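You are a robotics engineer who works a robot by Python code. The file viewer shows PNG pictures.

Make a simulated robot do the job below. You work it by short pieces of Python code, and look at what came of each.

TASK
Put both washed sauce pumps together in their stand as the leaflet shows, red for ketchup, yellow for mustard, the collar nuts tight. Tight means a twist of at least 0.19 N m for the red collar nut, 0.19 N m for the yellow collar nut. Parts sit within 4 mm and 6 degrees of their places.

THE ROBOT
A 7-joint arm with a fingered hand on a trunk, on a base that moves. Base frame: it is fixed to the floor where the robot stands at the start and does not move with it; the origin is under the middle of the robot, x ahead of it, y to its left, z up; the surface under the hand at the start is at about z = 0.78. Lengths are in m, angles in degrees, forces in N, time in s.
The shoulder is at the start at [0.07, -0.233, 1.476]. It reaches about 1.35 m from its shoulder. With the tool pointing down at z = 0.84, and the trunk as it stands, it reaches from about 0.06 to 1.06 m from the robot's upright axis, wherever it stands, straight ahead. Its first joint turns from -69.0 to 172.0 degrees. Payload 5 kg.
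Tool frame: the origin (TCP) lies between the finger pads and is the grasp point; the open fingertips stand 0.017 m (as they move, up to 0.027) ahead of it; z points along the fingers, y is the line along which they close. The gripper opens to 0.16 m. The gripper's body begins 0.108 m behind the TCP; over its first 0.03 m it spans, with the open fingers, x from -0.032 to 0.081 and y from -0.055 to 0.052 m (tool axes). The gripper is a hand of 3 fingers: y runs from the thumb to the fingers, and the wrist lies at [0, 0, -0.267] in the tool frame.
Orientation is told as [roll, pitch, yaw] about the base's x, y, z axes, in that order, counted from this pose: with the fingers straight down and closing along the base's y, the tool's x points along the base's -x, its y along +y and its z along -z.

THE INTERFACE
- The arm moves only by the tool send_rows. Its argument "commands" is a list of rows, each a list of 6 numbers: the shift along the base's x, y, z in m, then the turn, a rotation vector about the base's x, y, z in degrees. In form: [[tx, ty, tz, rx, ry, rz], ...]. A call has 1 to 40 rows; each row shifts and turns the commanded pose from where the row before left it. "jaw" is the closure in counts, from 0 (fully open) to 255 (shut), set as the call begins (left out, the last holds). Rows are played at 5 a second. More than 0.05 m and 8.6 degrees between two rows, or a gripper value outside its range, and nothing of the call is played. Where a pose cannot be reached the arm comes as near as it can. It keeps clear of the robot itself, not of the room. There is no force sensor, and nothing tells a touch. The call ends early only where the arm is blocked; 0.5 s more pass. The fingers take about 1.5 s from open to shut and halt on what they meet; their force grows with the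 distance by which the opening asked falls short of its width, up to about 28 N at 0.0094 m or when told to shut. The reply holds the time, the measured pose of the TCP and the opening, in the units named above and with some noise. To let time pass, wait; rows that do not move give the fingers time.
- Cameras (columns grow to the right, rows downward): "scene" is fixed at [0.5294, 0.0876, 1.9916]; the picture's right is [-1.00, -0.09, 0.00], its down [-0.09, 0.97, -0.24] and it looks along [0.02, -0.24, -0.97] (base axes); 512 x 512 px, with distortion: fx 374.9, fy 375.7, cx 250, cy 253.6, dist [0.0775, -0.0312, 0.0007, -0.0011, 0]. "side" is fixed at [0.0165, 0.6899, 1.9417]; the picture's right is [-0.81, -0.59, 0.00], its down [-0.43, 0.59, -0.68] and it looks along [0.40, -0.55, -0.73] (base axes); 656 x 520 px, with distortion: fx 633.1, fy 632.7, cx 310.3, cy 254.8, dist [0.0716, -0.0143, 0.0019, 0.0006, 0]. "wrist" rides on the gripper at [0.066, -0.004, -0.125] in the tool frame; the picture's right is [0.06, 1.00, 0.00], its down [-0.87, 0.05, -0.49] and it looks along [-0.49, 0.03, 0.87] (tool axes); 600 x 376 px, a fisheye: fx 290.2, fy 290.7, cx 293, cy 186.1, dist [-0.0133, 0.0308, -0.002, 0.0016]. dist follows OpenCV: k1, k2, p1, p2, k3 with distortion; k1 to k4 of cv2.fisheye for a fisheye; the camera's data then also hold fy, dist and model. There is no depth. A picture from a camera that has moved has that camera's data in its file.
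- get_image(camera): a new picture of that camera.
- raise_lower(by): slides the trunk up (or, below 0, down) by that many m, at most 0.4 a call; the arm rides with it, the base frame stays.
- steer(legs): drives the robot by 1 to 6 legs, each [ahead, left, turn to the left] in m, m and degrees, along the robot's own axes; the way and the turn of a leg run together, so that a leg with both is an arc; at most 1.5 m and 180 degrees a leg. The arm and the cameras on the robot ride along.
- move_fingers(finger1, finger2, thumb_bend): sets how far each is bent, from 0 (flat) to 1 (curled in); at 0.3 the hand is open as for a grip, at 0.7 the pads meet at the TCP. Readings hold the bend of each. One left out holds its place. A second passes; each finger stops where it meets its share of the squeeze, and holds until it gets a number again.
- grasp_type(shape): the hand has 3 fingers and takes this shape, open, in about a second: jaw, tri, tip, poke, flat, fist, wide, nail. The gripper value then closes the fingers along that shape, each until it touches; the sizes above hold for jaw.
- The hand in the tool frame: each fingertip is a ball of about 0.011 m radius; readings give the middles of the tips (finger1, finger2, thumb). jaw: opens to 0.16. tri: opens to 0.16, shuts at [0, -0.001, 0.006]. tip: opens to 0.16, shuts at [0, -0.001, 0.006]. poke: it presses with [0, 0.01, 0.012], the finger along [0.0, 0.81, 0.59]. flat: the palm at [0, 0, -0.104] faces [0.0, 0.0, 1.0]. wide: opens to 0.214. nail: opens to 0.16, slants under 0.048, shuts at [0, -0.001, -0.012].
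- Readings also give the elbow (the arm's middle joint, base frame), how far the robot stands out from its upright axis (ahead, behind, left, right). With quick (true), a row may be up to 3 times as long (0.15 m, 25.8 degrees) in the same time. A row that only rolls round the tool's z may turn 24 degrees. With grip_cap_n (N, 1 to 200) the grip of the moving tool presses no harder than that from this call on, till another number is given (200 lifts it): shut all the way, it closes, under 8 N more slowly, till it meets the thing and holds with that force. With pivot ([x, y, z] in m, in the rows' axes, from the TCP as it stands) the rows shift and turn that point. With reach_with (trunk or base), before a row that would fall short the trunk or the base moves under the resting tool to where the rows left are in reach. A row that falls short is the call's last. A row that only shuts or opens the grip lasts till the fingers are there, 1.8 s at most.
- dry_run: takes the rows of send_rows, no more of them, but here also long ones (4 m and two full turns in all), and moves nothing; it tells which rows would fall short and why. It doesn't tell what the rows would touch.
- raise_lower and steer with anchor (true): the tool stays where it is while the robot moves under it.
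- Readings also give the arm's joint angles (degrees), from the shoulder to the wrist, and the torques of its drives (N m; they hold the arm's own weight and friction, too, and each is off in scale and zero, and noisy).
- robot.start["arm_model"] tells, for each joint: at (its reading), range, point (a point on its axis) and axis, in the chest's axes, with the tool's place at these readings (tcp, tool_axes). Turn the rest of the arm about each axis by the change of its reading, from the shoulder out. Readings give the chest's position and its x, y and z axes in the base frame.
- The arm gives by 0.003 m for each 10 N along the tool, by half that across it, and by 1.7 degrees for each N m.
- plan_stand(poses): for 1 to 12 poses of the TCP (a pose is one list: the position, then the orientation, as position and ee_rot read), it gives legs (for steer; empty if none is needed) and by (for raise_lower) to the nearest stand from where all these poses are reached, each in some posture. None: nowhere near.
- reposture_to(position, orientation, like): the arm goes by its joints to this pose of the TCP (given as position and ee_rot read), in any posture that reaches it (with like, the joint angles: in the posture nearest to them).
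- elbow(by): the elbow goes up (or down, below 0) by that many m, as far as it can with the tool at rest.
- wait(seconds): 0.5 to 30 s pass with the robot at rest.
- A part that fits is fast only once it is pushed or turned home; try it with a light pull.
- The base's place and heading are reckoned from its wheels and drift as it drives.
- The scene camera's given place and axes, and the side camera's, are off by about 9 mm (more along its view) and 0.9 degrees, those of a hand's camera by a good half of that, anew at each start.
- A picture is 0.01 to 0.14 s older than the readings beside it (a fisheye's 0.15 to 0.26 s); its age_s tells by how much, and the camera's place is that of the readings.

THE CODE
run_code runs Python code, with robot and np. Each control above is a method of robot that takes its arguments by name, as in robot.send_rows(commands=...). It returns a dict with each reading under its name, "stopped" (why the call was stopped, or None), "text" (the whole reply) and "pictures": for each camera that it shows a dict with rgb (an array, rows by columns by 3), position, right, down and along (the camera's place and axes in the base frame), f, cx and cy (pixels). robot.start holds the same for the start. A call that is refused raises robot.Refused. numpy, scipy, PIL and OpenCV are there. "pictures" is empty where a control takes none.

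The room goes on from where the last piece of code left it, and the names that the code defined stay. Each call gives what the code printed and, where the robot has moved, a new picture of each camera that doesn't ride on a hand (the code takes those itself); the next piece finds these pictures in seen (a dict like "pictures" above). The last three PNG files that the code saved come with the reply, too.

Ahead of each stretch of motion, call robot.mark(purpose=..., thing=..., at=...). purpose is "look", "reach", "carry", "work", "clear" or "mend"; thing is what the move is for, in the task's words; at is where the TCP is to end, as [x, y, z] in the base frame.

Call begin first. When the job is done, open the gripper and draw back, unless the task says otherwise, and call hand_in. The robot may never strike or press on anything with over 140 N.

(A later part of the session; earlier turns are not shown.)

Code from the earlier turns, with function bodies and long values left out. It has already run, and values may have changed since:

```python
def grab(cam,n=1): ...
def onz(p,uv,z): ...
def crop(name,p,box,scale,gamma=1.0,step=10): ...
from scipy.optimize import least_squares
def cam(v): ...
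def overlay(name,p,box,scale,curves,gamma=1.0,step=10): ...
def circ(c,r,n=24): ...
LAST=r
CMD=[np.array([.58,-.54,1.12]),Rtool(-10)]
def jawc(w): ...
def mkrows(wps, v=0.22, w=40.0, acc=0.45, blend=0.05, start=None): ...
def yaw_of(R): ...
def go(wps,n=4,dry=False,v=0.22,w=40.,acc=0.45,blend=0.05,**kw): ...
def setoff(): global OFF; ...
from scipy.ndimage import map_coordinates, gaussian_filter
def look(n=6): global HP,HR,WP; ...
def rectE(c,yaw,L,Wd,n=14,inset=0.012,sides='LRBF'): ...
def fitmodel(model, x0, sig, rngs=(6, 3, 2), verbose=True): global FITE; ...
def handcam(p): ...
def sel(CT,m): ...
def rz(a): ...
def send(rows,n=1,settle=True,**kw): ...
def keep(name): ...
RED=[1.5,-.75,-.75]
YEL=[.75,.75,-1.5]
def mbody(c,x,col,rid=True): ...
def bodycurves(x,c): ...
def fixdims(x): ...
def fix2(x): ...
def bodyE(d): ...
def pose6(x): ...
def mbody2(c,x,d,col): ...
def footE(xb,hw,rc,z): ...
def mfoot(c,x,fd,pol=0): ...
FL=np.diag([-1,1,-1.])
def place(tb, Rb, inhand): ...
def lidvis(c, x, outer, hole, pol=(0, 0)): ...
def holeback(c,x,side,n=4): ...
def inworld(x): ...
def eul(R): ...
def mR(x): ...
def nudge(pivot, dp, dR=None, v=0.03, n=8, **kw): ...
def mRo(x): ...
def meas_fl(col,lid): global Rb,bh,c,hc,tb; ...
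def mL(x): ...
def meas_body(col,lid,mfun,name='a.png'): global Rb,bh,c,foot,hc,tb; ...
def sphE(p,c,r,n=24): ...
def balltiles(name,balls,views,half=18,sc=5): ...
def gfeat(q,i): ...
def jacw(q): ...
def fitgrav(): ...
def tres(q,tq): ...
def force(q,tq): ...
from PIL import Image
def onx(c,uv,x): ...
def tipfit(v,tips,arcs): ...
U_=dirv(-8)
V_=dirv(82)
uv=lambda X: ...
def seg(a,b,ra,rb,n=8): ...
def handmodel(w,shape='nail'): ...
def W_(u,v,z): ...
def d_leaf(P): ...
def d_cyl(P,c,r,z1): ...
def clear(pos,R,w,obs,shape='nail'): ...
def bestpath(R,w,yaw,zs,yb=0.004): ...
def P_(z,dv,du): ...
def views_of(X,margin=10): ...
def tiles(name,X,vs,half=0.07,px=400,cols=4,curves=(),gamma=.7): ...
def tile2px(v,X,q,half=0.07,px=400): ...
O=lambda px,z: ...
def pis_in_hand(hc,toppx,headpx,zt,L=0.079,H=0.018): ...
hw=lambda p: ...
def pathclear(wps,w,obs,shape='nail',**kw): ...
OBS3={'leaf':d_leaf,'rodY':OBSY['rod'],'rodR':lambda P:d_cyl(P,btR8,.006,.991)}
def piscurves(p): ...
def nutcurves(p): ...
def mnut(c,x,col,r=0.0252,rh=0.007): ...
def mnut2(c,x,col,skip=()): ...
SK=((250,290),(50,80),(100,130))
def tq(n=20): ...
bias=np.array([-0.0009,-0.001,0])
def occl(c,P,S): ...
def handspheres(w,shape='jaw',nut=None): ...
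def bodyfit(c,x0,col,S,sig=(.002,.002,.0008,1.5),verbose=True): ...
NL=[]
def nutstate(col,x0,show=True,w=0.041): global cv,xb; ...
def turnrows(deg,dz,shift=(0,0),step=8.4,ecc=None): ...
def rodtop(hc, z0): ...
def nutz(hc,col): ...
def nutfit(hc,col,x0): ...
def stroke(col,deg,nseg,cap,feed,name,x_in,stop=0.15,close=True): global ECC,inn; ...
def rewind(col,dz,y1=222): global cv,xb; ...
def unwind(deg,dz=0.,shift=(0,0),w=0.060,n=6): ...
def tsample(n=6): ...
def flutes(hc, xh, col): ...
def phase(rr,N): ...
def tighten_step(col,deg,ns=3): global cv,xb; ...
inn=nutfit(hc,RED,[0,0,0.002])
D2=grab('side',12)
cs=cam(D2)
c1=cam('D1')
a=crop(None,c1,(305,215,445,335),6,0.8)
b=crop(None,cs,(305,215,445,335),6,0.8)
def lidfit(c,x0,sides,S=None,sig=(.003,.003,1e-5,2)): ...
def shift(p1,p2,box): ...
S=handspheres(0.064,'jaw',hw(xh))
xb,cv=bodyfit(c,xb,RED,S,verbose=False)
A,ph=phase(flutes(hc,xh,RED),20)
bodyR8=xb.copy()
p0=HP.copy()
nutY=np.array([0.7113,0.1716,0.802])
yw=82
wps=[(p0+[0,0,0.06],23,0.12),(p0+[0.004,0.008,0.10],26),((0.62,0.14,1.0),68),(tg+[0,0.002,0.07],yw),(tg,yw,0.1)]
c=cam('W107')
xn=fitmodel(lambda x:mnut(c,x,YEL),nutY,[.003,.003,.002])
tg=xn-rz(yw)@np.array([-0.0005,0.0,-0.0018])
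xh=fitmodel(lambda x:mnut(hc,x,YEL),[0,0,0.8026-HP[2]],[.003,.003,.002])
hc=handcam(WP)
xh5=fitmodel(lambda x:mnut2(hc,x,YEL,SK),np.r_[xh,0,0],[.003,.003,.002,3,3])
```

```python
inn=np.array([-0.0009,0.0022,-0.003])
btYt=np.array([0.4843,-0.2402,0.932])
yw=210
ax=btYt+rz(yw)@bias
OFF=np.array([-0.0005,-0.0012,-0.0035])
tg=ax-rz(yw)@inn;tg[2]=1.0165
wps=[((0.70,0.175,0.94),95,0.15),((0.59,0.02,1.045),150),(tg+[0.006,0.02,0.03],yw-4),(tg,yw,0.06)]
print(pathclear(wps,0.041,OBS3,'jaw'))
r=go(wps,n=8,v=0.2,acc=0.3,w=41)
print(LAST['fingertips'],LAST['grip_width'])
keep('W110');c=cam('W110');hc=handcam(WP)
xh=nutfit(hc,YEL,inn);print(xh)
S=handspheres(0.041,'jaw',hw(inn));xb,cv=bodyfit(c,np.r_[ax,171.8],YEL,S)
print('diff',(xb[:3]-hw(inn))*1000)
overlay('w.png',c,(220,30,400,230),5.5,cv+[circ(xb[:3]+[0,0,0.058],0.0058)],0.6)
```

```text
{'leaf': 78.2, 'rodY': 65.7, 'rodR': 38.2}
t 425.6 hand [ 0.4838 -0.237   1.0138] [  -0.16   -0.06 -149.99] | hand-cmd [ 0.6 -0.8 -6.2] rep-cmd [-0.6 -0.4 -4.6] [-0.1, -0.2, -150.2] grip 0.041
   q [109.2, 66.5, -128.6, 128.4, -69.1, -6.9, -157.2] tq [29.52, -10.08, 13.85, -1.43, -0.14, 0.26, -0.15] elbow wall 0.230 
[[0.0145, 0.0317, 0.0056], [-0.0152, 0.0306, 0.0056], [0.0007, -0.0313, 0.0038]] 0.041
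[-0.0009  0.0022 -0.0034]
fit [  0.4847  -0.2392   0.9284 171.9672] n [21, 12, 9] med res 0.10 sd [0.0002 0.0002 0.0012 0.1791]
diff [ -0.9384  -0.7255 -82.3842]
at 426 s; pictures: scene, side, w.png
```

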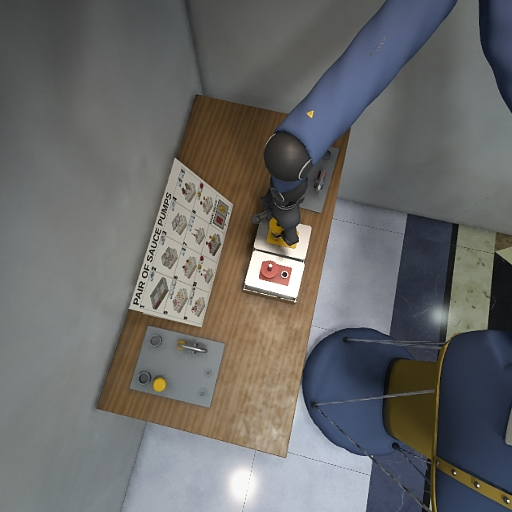

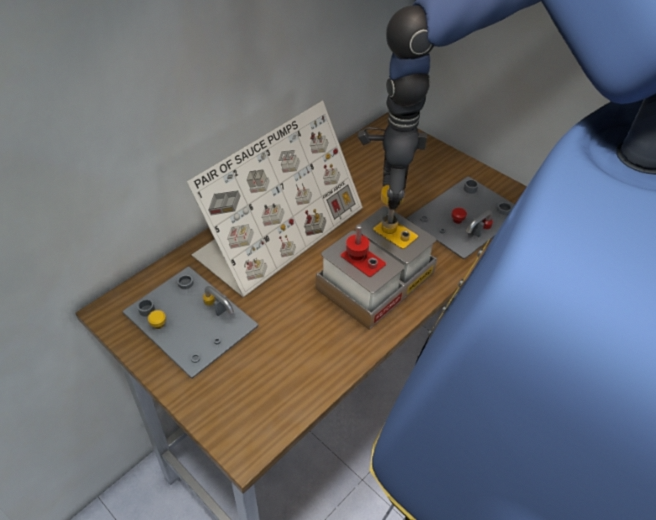

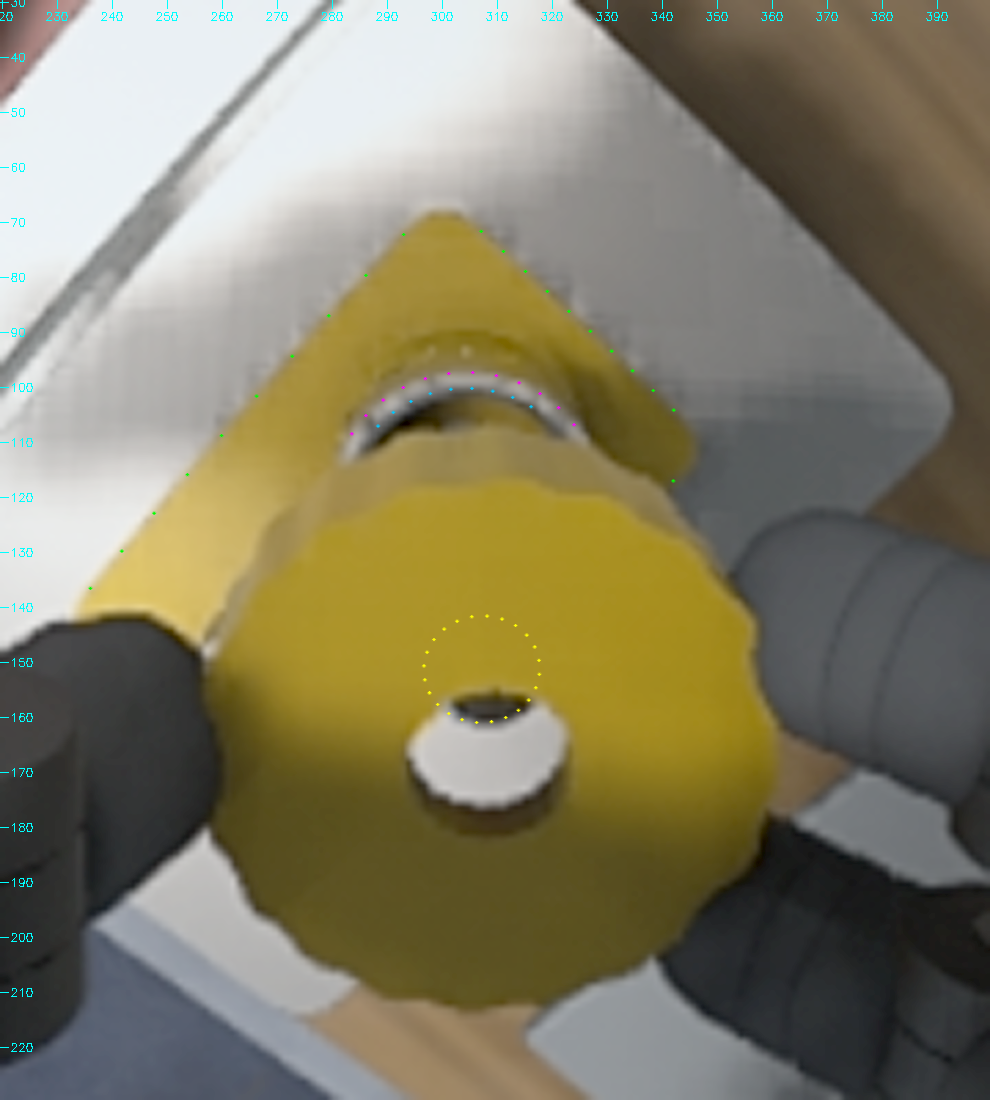

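```python
e=np.array(onz(hc,(309,161.8),0.9895-HP[2])).reshape(-1)-[0.0058,0,0];print(e,e-inn)
d=HR@FL@np.r_[(e-inn)[:2],0]
r=send(mkrows([(CMD[0]+[d[0]*.9,d[1]*.9,-0.011],CMD[1])],v=0.03,acc=.15),8)
keep('W111');c=cam('W111');hc=handcam(WP)
zr=0.9905-HP[2];print(zr)
overlay('w.png',hc,(284,140,334,190),18,[circ(inn,0.0069),circ(np.r_[inn[:2],zr],0.0047),circ(np.r_[inn[:2],zr-0.0012],0.0058)],0.6)
```

```text
[-0.0007  0.0038 -0.0243] [ 0.0002  0.0016 -0.0213]
t 427.0 hand [ 0.4832 -0.2376  1.0041] [  -0.29   -0.04 -149.98] | hand-cmd [-0.6  0.  -4.9] rep-cmd [-0.1 -0.6 -3.5] [-0.1, -0.2, -150.2] grip 0.041
   q [105.6, 66.9, -126.0, 127.5, -69.3, -8.2, -158.1] tq [29.56, -7.48, 13.59, -1.38, -0.01, 0.13, -0.39] elbow wall 0.228 
-0.0136315841402187
at 427 s; pictures: scene, side, w.png
```

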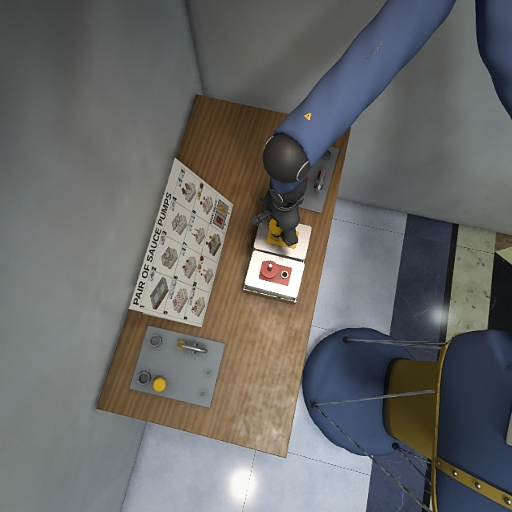

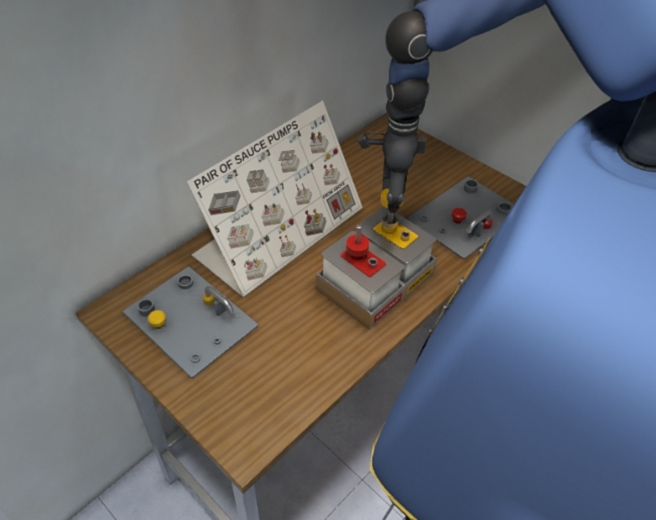

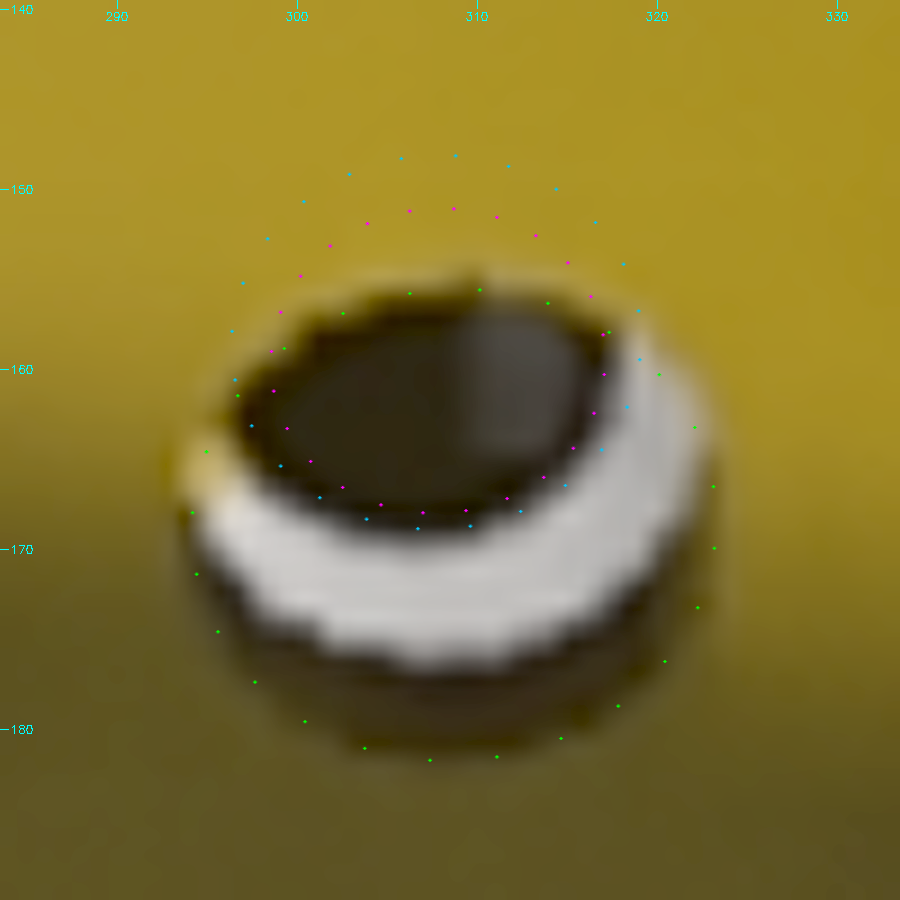

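```python
r=send(mkrows([(CMD[0]+[0,0,-0.014],CMD[1],0.02),(CMD[0]+[0,0,0.9558-HP[2]],CMD[1],0.05)],acc=.2),8)
keep('W112');c=cam('W112')
d,F=nutstate(YEL,np.r_[ax,171.8])
overlay('w.png',c,(180,40,420,250),4.5,cv+[circ(hw(inn),0.0252,48)],0.6)
```

```text
t 429.6 hand [ 0.4837 -0.2373  0.9562] [  -0.11    0.18 -150.15] | hand-cmd [-0.1  0.3 -4.5] rep-cmd [-1.7 -0.4 -3.8] [0.0, 0.1, -150.1] grip 0.041
   q [100.2, 65.9, -126.6, 125.2, -65.0, -12.1, -160.1] tq [30.45, -6.09, 13.82, -0.09, 0.14, 0.13, -0.3] elbow wall 0.234 
   body [  0.4844  -0.2385   0.933  171.9233] n 36 body-nut [ -1.2   0.2 -20.2] F [-0.5 -0.8  1. ] t7 -0.3 tips [ 31.7   5.6  30.6   5.6 -31.3   3.8]
at 430 s; pictures: scene, side, w.png
```

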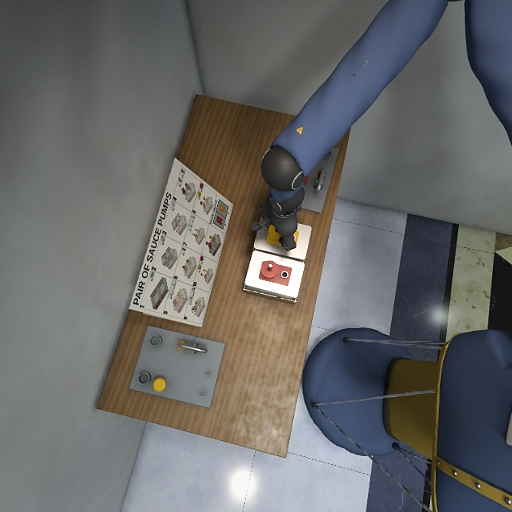

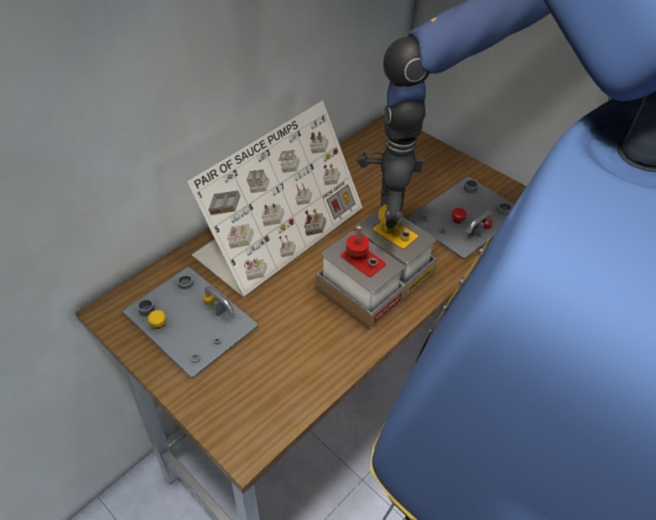

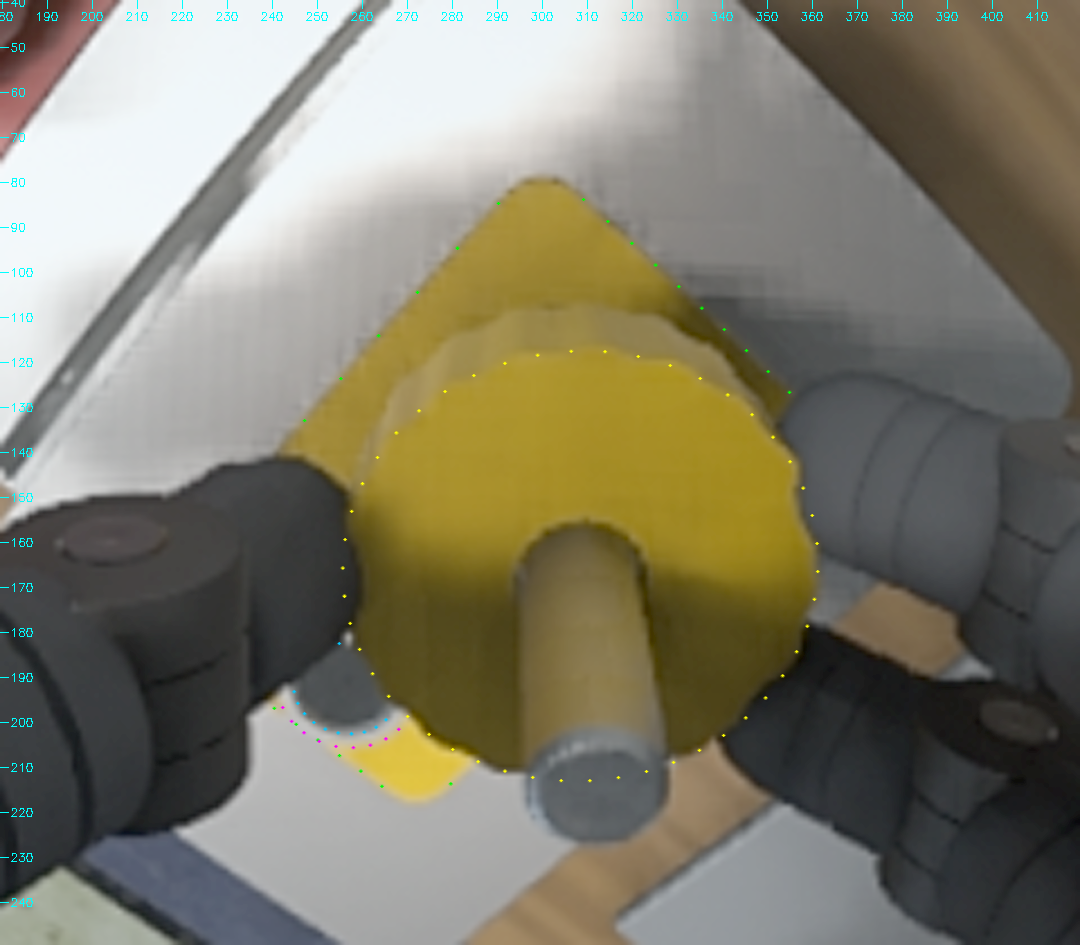

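```python
print(CMD, OFF, HP, yaw_of(HR), inn, xb, bias)
print({k:v for k,v in LAST.items() if k not in ('pictures','text')})
```

```text
[array([ 0.4838, -0.2376,  0.9607]), array([[ 0.866,  0.5  ,  0.   ],
       [ 0.5  , -0.866, -0.   ],
       [-0.   ,  0.   , -1.   ]])] [-0.0005 -0.0012 -0.0035] [ 0.4837 -0.2373  0.9562] -150.14673013446557 [-0.0009  0.0022 -0.003 ] [  0.4844  -0.2385   0.933  171.9233] [-0.0009 -0.001   0.    ]
{'stopped': None, 't': 429.6, 'position': [0.4821, -0.238, 0.9569], 'ee_rot': [0.0, 0.1, -150.1], 'grip_width': 0.041, 'shape': 'jaw', 'bend': [0.59, 0.6, 0.6], 'fingertips': [[0.0145, 0.0317, 0.0056], [-0.0152, 0.0306, 0.0056], [0.0007, -0.0313, 0.0038]], 'joint angles': [100.2, 65.9, -126.6, 125.2, -65.0, -12.1, -160.1], 'joint torques': [30.45, -6.09, 13.82, -0.09, 0.14, 0.13, -0.3], 'elbow': [0.2472, -0.5364, 1.5018], 'trunk travel left (down, up)': [-0.869, 0.071], 'robot x, y, heading': [-0.0104, 0.2249, -5.3], 'stands out': [0.624, 0.28, 0.28, 0.837], 'chest position': [-0.0061, 0.2152, 1.4793], 'chest axes': [[0.9956, -0.094, -0.0032], [0.0941, 0.9956, 0.0054], [0.0027, -0.0057, 1.0]]}
at 430 s; pictures: none, as the robot has not moved
```

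```python
q=np.array(LAST['joint angles']);T=np.array(LAST['joint torques']);print(force(q,T))
r=send([[-0.0006,0,-0.002,0,0,0],[-0.0004,0,-0.002,0,0,0],[0,0,-0.0015,0,0,0],[0,0,-0.001,0,0,0]],6)
d,F=nutstate(YEL,xb)
xh=nutfit(handcam(WP),YEL,inn);print('   nut in hand',(xh*1000).round(1),'over barrel %.1f'%((hw(xh)-xb[:3])[2]*1000))
keep('W113')
c=cam(WP);overlay('w.png',c,(180,40,420,250),4.5,cv+[circ(hw(xh),0.0252,48)],0.6)
```

```text
[-0.4703 -0.7919  0.9819]
t 431.1 hand [ 0.4818 -0.2386  0.9502] [   0.07    0.16 -150.  ] | hand-cmd [-0.9 -1.  -4. ] rep-cmd [-0.2 -0.1 -2.1] [0.2, 0.1, -150.2] grip 0.0412
   q [97.3, 66.7, -123.2, 125.0, -66.3, -12.9, -160.5] tq [27.83, -2.92, 12.63, -0.21, 0.35, 0.09, -0.21] elbow wall 0.230 
   body [  0.4839  -0.2391   0.9323 172.4346] n 38 body-nut [  0.2   0.9 -15. ] F [-0.9 -1.1  5.7] t7 -0.21 tips [ 31.7   5.6  30.6   5.6 -31.3   3.8]
   nut in hand [-0.7  2.  -2.7] over barrel 15.2
at 431 s; pictures: scene, side, w.png
```

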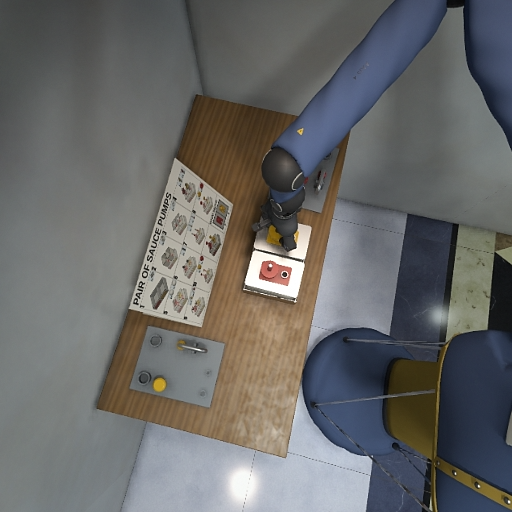

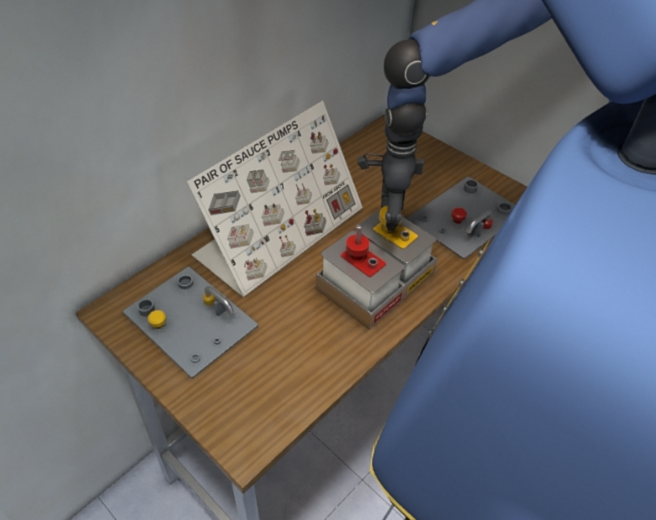

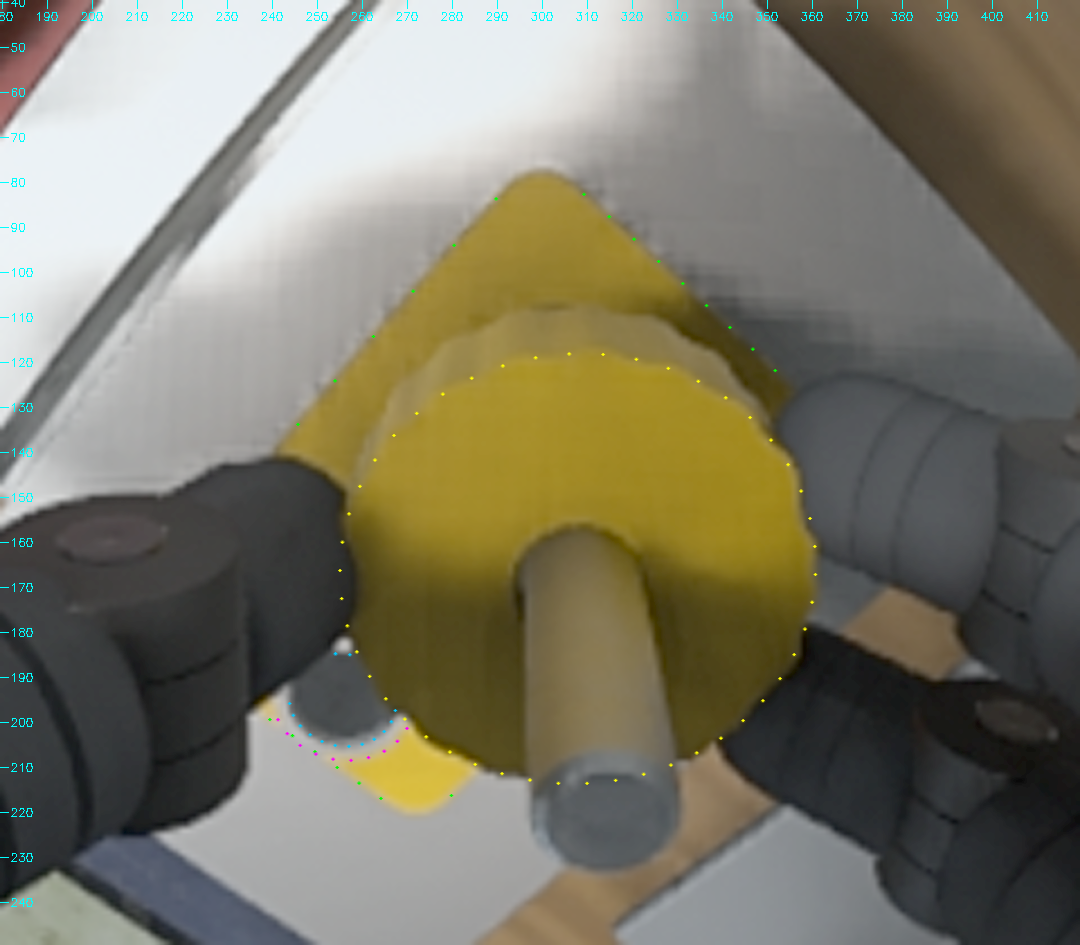

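```python
robot.mark(purpose="work",thing="yellow collar nut",at=[0.482,-0.2386,0.948])
stroke(YEL,-321,2,14,-0.0022,'W114',xh,close=False)
```

```text
t 435.9 hand [ 0.487  -0.2423  0.9479] [ 0.09 -0.26 49.6 ] | hand-cmd [ 0.9  0.1 -5.2] rep-cmd [ 0.7  2.3 -4. ] [0.2, -0.3, 49.6] grip 0.0418
   q [91.2, 68.0, -115.8, 123.8, -68.7, -13.1, -1.7] tq [23.59, 2.42, 10.29, 0.89, -1.92, 0.57, -0.4] elbow wall 0.225 
   body [  0.4853  -0.2425   0.9318 170.6364] n 53 body-nut [  0.2  -1.  -13.3] F [4.6 2.8 5.1] t7 -0.4 tips [ 30.9   6.   29.    5.6 -32.7   4.1]
   nut in hand [-0.3  1.2 -2. ] over barrel 14.1
t 440.7 hand [ 0.4812 -0.2397  0.9457] [  -0.09    0.07 -111.18] | hand-cmd [-0.1 -0.7 -6.3] rep-cmd [-1.5 -0.7 -4.7] [0.0, -0.1, -111.1] grip 0.0416
   q [86.1, 68.6, -109.9, 124.2, -71.3, -14.5, 159.4] tq [26.36, 1.38, 12.45, 0.02, 0.7, 0.2, -0.16] elbow wall 0.223 
   body [  0.4827  -0.239    0.9306 169.3472] n 18 body-nut [ -0.6   0.7 -12.3] F [-1.4 -2.   6.7] t7 -0.16 tips [ 30.9   6.   29.    5.6 -32.7   4.1]
   nut in hand [-0.6  1.4 -1. ] over barrel 14.1
at 441 s; pictures: scene, side, w.png
```

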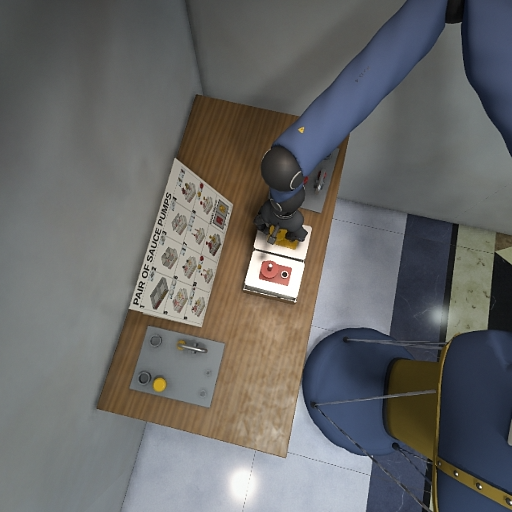

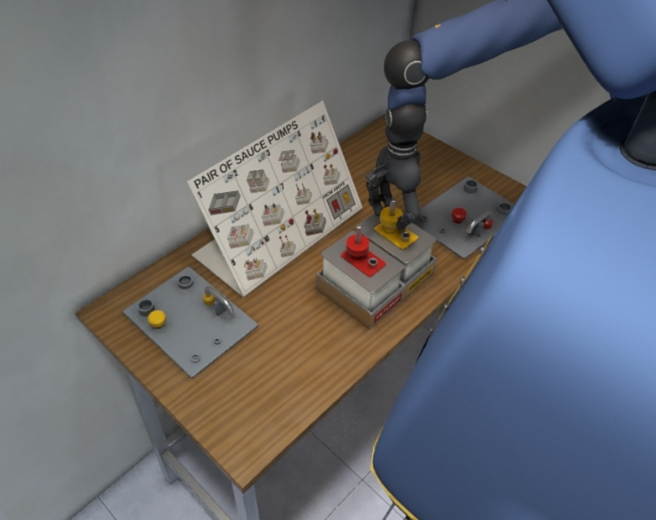

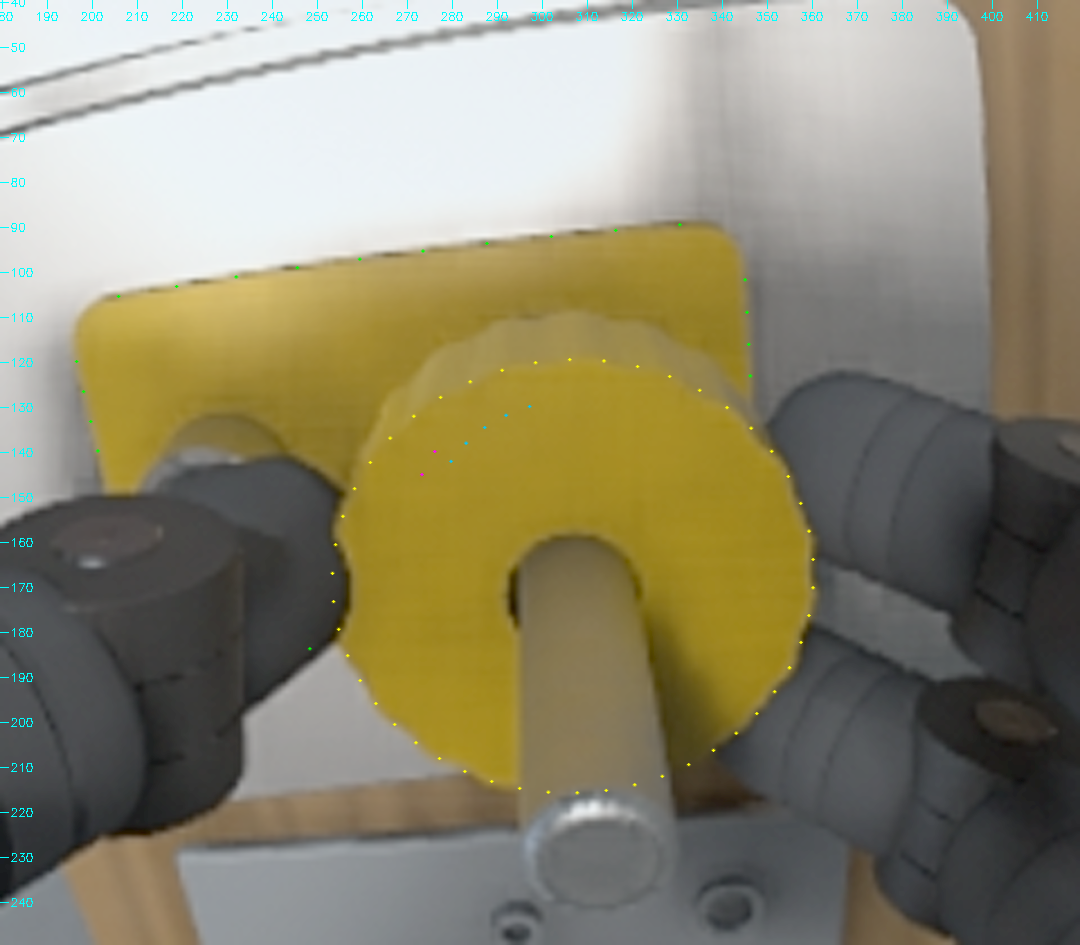

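```python
for e in NL: print(round(e[0],1),round(e[1]),e[2].round(4),e[3].round(4),e[4].round(4),e[5][6])
inn=nutfit(handcam(WP),YEL,inn)
xh=rewind(YEL,0.003,y1=210)
keep('W115')
c=cam(WP);overlay('w.png',c,(180,40,420,250),4.5,cv+[circ(hw(xh),0.0252,48)],0.6)
```

```text
335.4 -138 [ 0.5    -0.1264  0.9513] [ 0.4997 -0.1266  0.9507] [  0.5005  -0.1257   0.9316 172.1975] -0.21
336.5 -138 [ 0.5    -0.1264  0.9488] [ 0.5002 -0.1271  0.9512] [  0.5012  -0.1264   0.9325 172.3711] -0.39
339.6 132 [ 0.5016 -0.1265  0.9478] [ 0.5012 -0.1276  0.9481] [  0.5018  -0.1284   0.931  170.4658] -0.31
343.3 17 [ 0.5011 -0.1283  0.9469] [ 0.4998 -0.1295  0.9471] [  0.4988  -0.1292   0.9316 170.0888] -0.33
346.9 -98 [ 0.4996 -0.1271  0.946 ] [ 0.4978 -0.128   0.9463] [  0.4983  -0.127    0.9318 169.2266] -0.31
357.2 115 [ 0.5    -0.1284  0.9451] [ 0.4984 -0.1302  0.9416] [  0.4999  -0.13     0.9323 168.049 ] -0.2
360.8 8 [ 0.4986 -0.1283  0.9442] [ 0.4968 -0.1281  0.941 ] [  0.497   -0.1282   0.932  168.8897] -0.33
364.2 -99 [ 0.4991 -0.1271  0.9432] [ 0.4973 -0.1263  0.9394] [  0.4968  -0.1264   0.9307 169.0257] -0.37
376.1 61 [ 0.4987 -0.1303  0.9431] [ 0.4993 -0.1309  0.9376] [  0.4997  -0.1295   0.9298 168.8175] -0.19
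380.9 -99 [ 0.498  -0.1271  0.9417] [ 0.4969 -0.1275  0.9375] [  0.4969  -0.1286   0.932  168.9401] -0.33
390.6 142 [ 0.4992 -0.1288  0.946 ] [ 0.4997 -0.1298  0.9411] [  0.5     -0.1294   0.9326 168.9611] -0.27
393.6 61 [ 0.4978 -0.1303  0.9454] [ 0.4952 -0.132   0.9397] [  0.4973  -0.1282   0.9312 168.5963] -0.14
429.6 -150 [ 0.4838 -0.2376  0.9607] [ 0.4837 -0.2373  0.9562] [  0.4844  -0.2385   0.933  171.9233] -0.3
431.1 -150 [ 0.4828 -0.2376  0.9542] [ 0.4818 -0.2386  0.9502] [  0.4839  -0.2391   0.9323 172.4346] -0.21
435.9 49 [ 0.4862 -0.2424  0.9531] [ 0.487  -0.2423  0.9479] [  0.4853  -0.2425   0.9318 170.6364] -0.4
440.7 -111 [ 0.4814 -0.239   0.952 ] [ 0.4812 -0.2397  0.9457] [  0.4827  -0.239    0.9306 169.3472] -0.16
t 446.1 hand [ 0.4812 -0.2392  0.9458] [  -0.35    0.12 -150.56] | hand-cmd [-0.2 -0.2 -9.1] rep-cmd [-1.  -1.4 -6.7] [-0.4, -0.1, -150.6] grip 0.0602
   q [95.8, 67.0, -121.8, 124.6, -66.6, -12.8, -160.5] tq [29.07, -4.13, 13.61, -0.07, -0.1, 0.09, -0.3] elbow wall 0.230 
   nut in hand [-0.5  0.5 -1.9] over barrel 13.1 body [  0.4823  -0.2389   0.9308 169.2468]
at 446 s; pictures: scene, side, w.png
```

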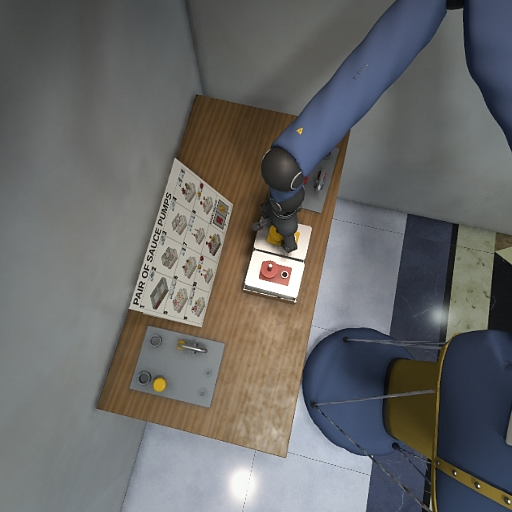

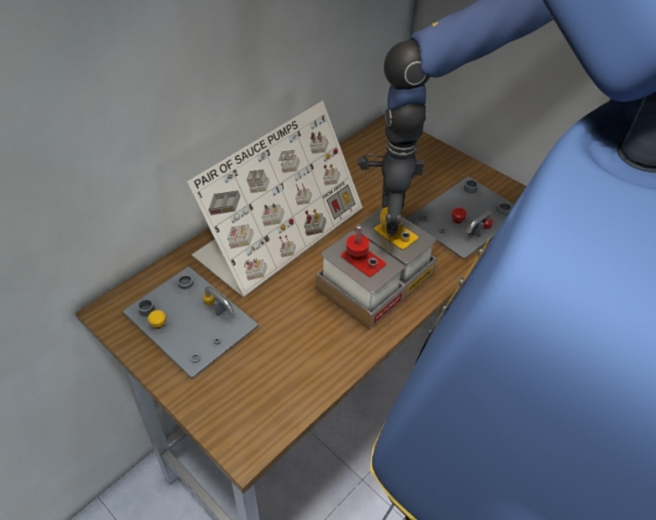

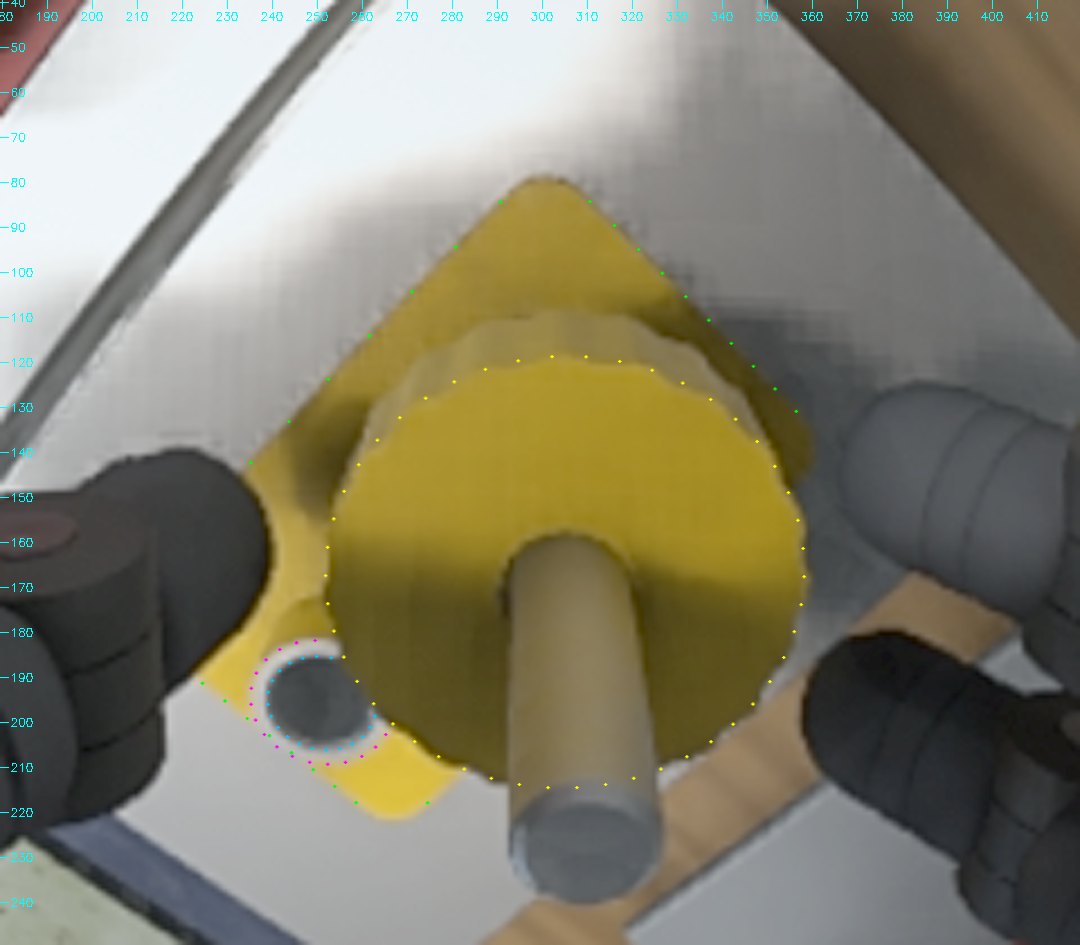

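```python
stroke(YEL,-321,1,8,-0.0015,'W116',xh)
```

```text
t 447.4 hand [ 0.481  -0.239   0.9457] [  -0.35    0.11 -150.56] | hand-cmd [-0.4 -0.  -9.3] rep-cmd [-1.2 -1.2 -6.9] [-0.4, -0.1, -150.6] grip 0.0407
   q [95.8, 67.0, -121.8, 124.6, -66.6, -12.8, -160.5] tq [29.53, -4.08, 13.02, -0.37, -0.13, -0.17, -0.28] elbow wall 0.230 
t 457.0 hand [ 0.4792 -0.2404  0.947 ] [  -0.42    0.04 -111.07] | hand-cmd [-1.4 -0.8 -6.4] rep-cmd [-1.1 -2.1 -5. ] [-0.2, 0.1, -111.2] grip 0.0401
   q [88.2, 68.8, -111.6, 124.7, -71.1, -13.7, 159.6] tq [31.25, 1.43, 15.19, 1.52, -0.06, 0.2, -0.24] elbow wall 0.225 
   body [  0.4803  -0.2403   0.9332 167.902 ] n 29 body-nut [  0.5  -0.2 -11.9] F [ 0.2 -0.5 -4.9] t7 -0.24 tips [ 31.8   7.3  30.1   5.9 -32.3   4.5]
   nut in hand [-0.6  1.1 -1.3] over barrel 12.4
at 457 s; pictures: scene, side, w.png
```

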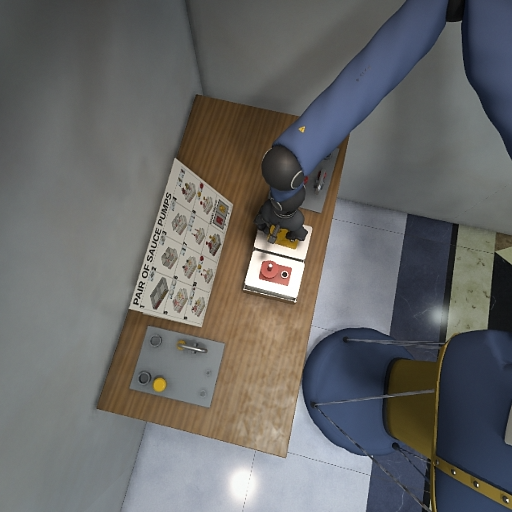

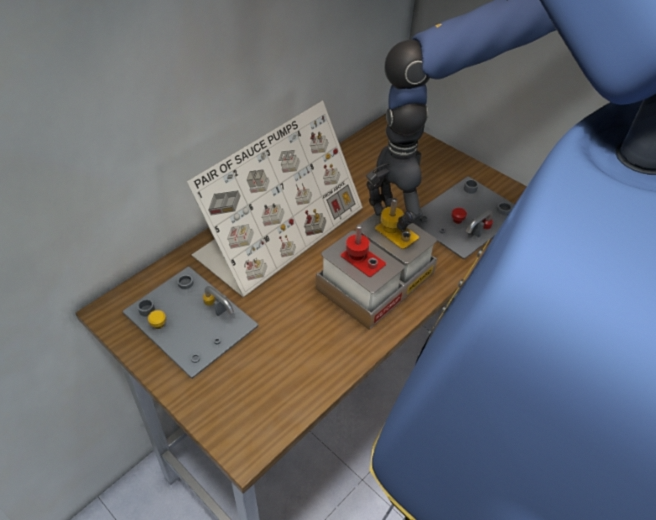

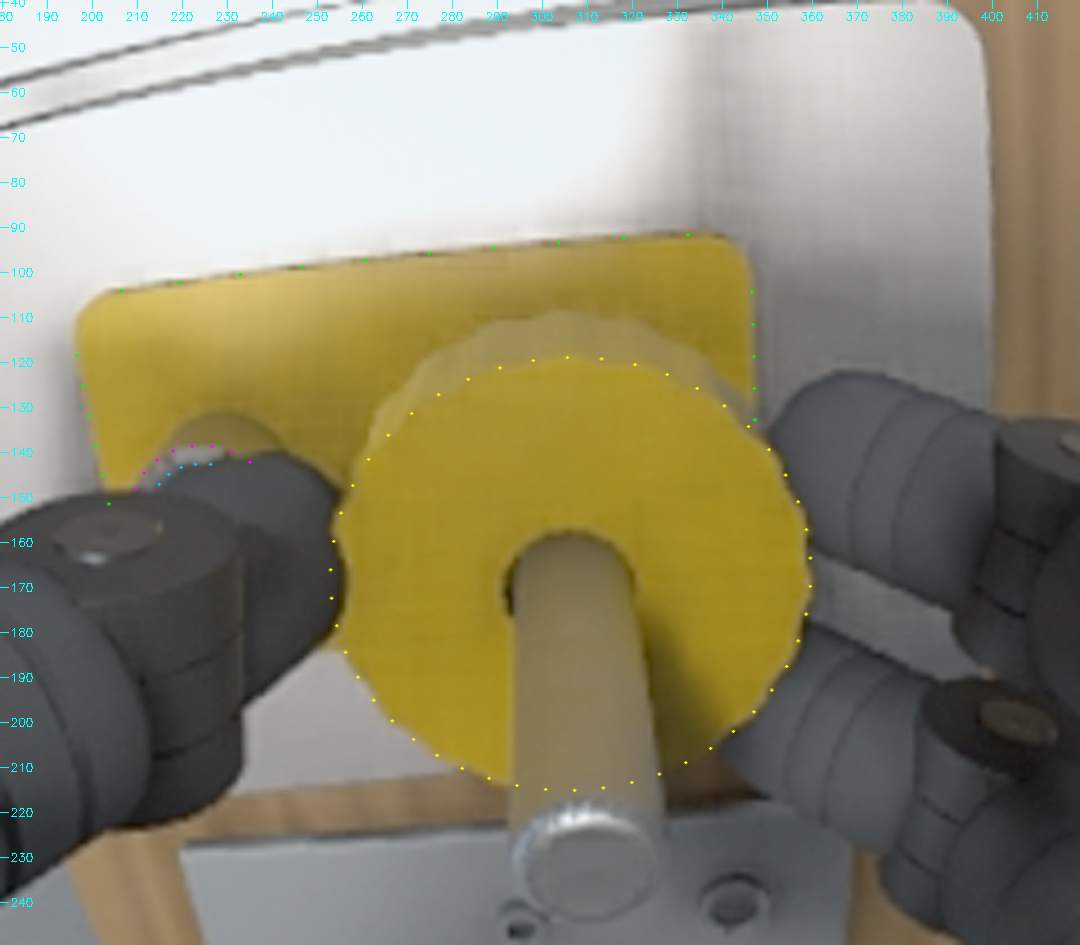

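```python
inn=nutfit(handcam(WP),YEL,inn)
xh=rewind(YEL,-0.0005,y1=210)
keep('W117')
c=cam(WP);overlay('w.png',c,(180,40,420,250),4.5,cv+[circ(hw(xh),0.0252,48)],0.6)
```

```text
t 463.2 hand [ 0.4803 -0.239   0.9467] [  -0.23    0.07 -150.34] | hand-cmd [-0.2  0.6 -6.3] rep-cmd [-2.1  0.6 -5.4] [-0.2, 0.1, -150.4] grip 0.0592
   q [94.7, 67.3, -120.8, 124.6, -66.9, -13.3, -160.8] tq [28.93, -2.6, 13.59, 0.4, 0.0, 0.14, -0.34] elbow wall 0.228 
   nut in hand [ 0.2  1.8 -5.2] over barrel 10.0 body [  0.4814  -0.2399   0.9314 168.0315]
at 463 s; pictures: scene, side, w.png
```

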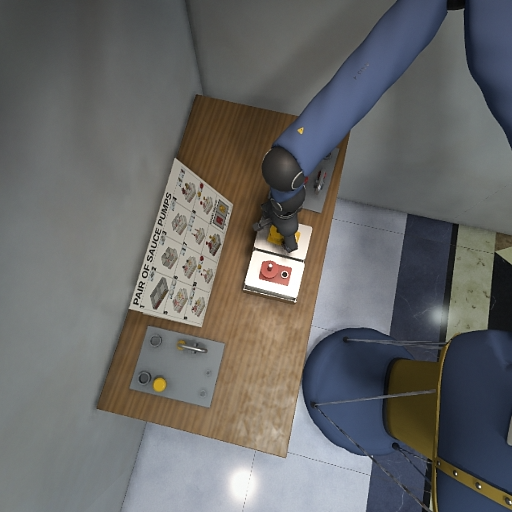

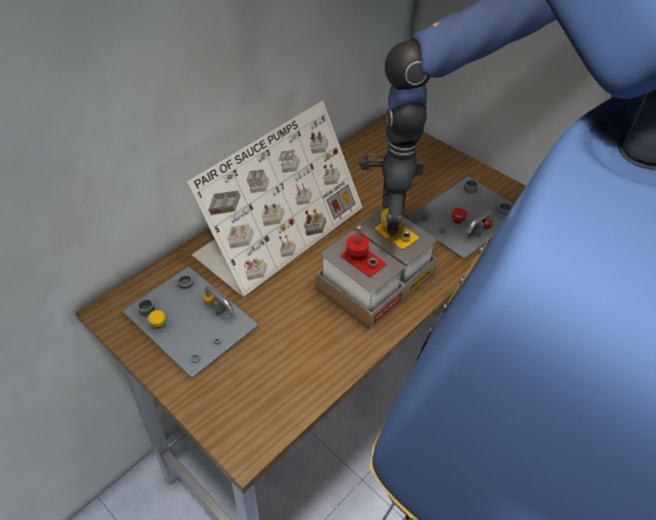

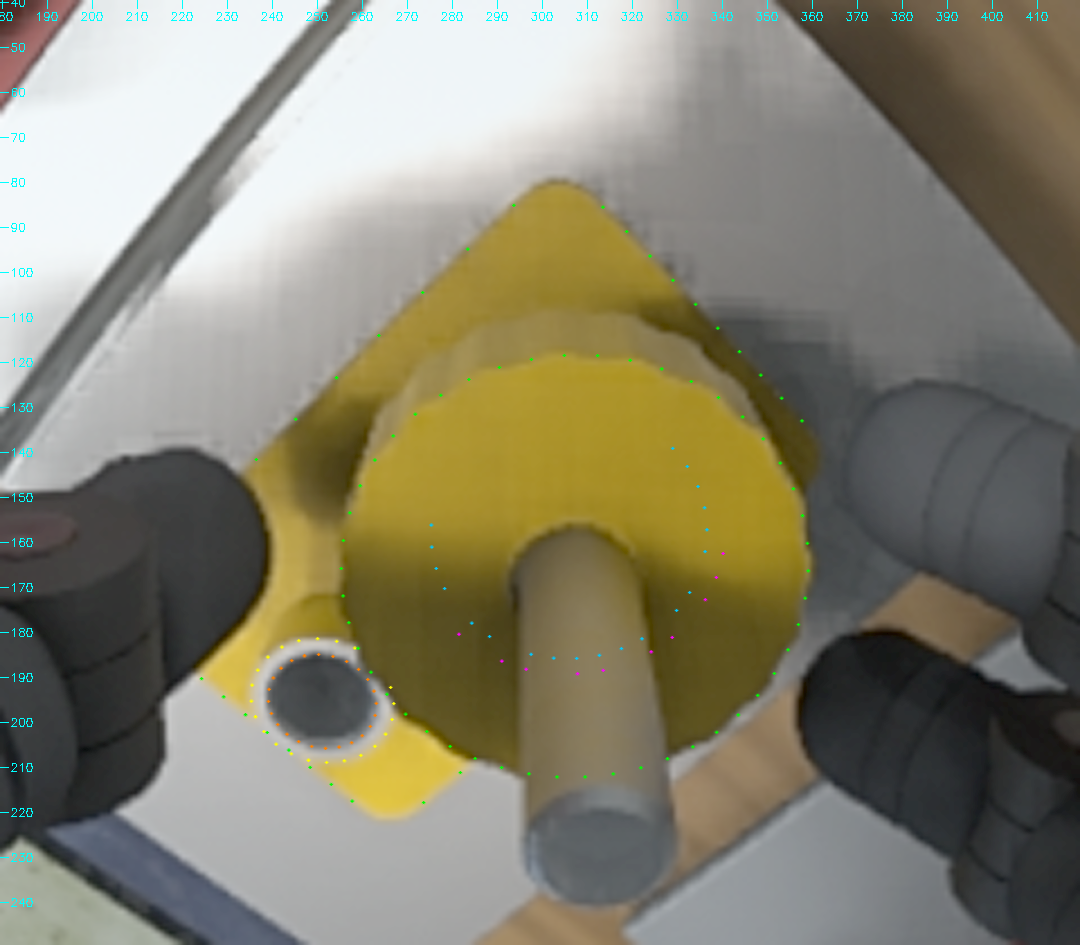

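```python
r=send([[0,0,-0.002,0,0,0],[0,0,-0.001,0,0,0]],3)
xh=nutfit(handcam(WP),YEL,xh+[0,0,0.003]);print(xh*1000)
stroke(YEL,-321,2,8,-0.0027,'W118',xh)
```

```text
t 464.3 hand [ 0.48   -0.2394  0.9452] [  -0.19    0.   -150.31] | hand-cmd [-0.6  0.2 -4.8] rep-cmd [-2.4  0.8 -3.6] [-0.2, 0.1, -150.4] grip 0.0592
   q [94.4, 67.2, -120.8, 124.6, -66.6, -13.5, -160.8] tq [29.89, -2.18, 14.09, 0.6, 0.07, 0.17, -0.27] elbow wall 0.228 
[ 0.1683  2.8256 -2.1818]
t 465.5 hand [ 0.48   -0.2396  0.9447] [  -0.16    0.   -150.33] | hand-cmd [-0.6 -0.  -5.3] rep-cmd [-2.3  0.6 -4.1] [-0.1, 0.1, -150.4] grip 0.0421
   q [94.4, 67.1, -120.8, 124.6, -66.6, -13.6, -160.8] tq [29.29, -3.27, 13.65, 0.42, 0.03, 0.24, -0.2] elbow wall 0.229 
t 470.4 hand [ 0.4825 -0.2472  0.9428] [ 0.01  0.13 48.8 ] | hand-cmd [-1.3 -0.4 -5.9] rep-cmd [-1.2  0.4 -6.2] [0.0, 0.0, 48.8] grip 0.0419
   q [91.1, 68.4, -115.7, 123.9, -69.0, -13.3, -1.2] tq [29.41, 0.24, 14.12, -1.94, -0.93, -0.49, -0.26] elbow wall 0.224 
   body [  0.4821  -0.2435   0.9306 167.5664] n 36 body-nut [  1.7   1.7 -10. ] F [-0.5  3.6 -0. ] t7 -0.26 tips [ 31.1   5.9  33.8   5.9 -31.1   5.1]
   nut in hand [-2.   1.8  3.5] over barrel 15.6
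t 475.3 hand [ 0.4799 -0.239   0.9412] [  -0.04    0.19 -111.68] | hand-cmd [ 1.6  2.1 -6.1] rep-cmd [ 0.2  0.6 -4. ] [0.1, 0.1, -111.7] grip 0.0396
   q [85.8, 68.9, -109.8, 124.4, -70.9, -14.7, 159.6] tq [27.09, 4.47, 12.56, 0.43, -1.08, -0.11, -0.31] elbow wall 0.218 
   body [  0.4814  -0.2416   0.9315 168.3021] n 18 body-nut [-1.1 -1.4 -7.5] F [1.3 2.4 1. ] t7 -0.31 tips [ 31.1   5.9  32.9   7.1 -31.1   5.1]
   nut in hand [ 2.7  2.6 -0.9] over barrel 8.7
at 475 s; pictures: scene, side, w.png
```

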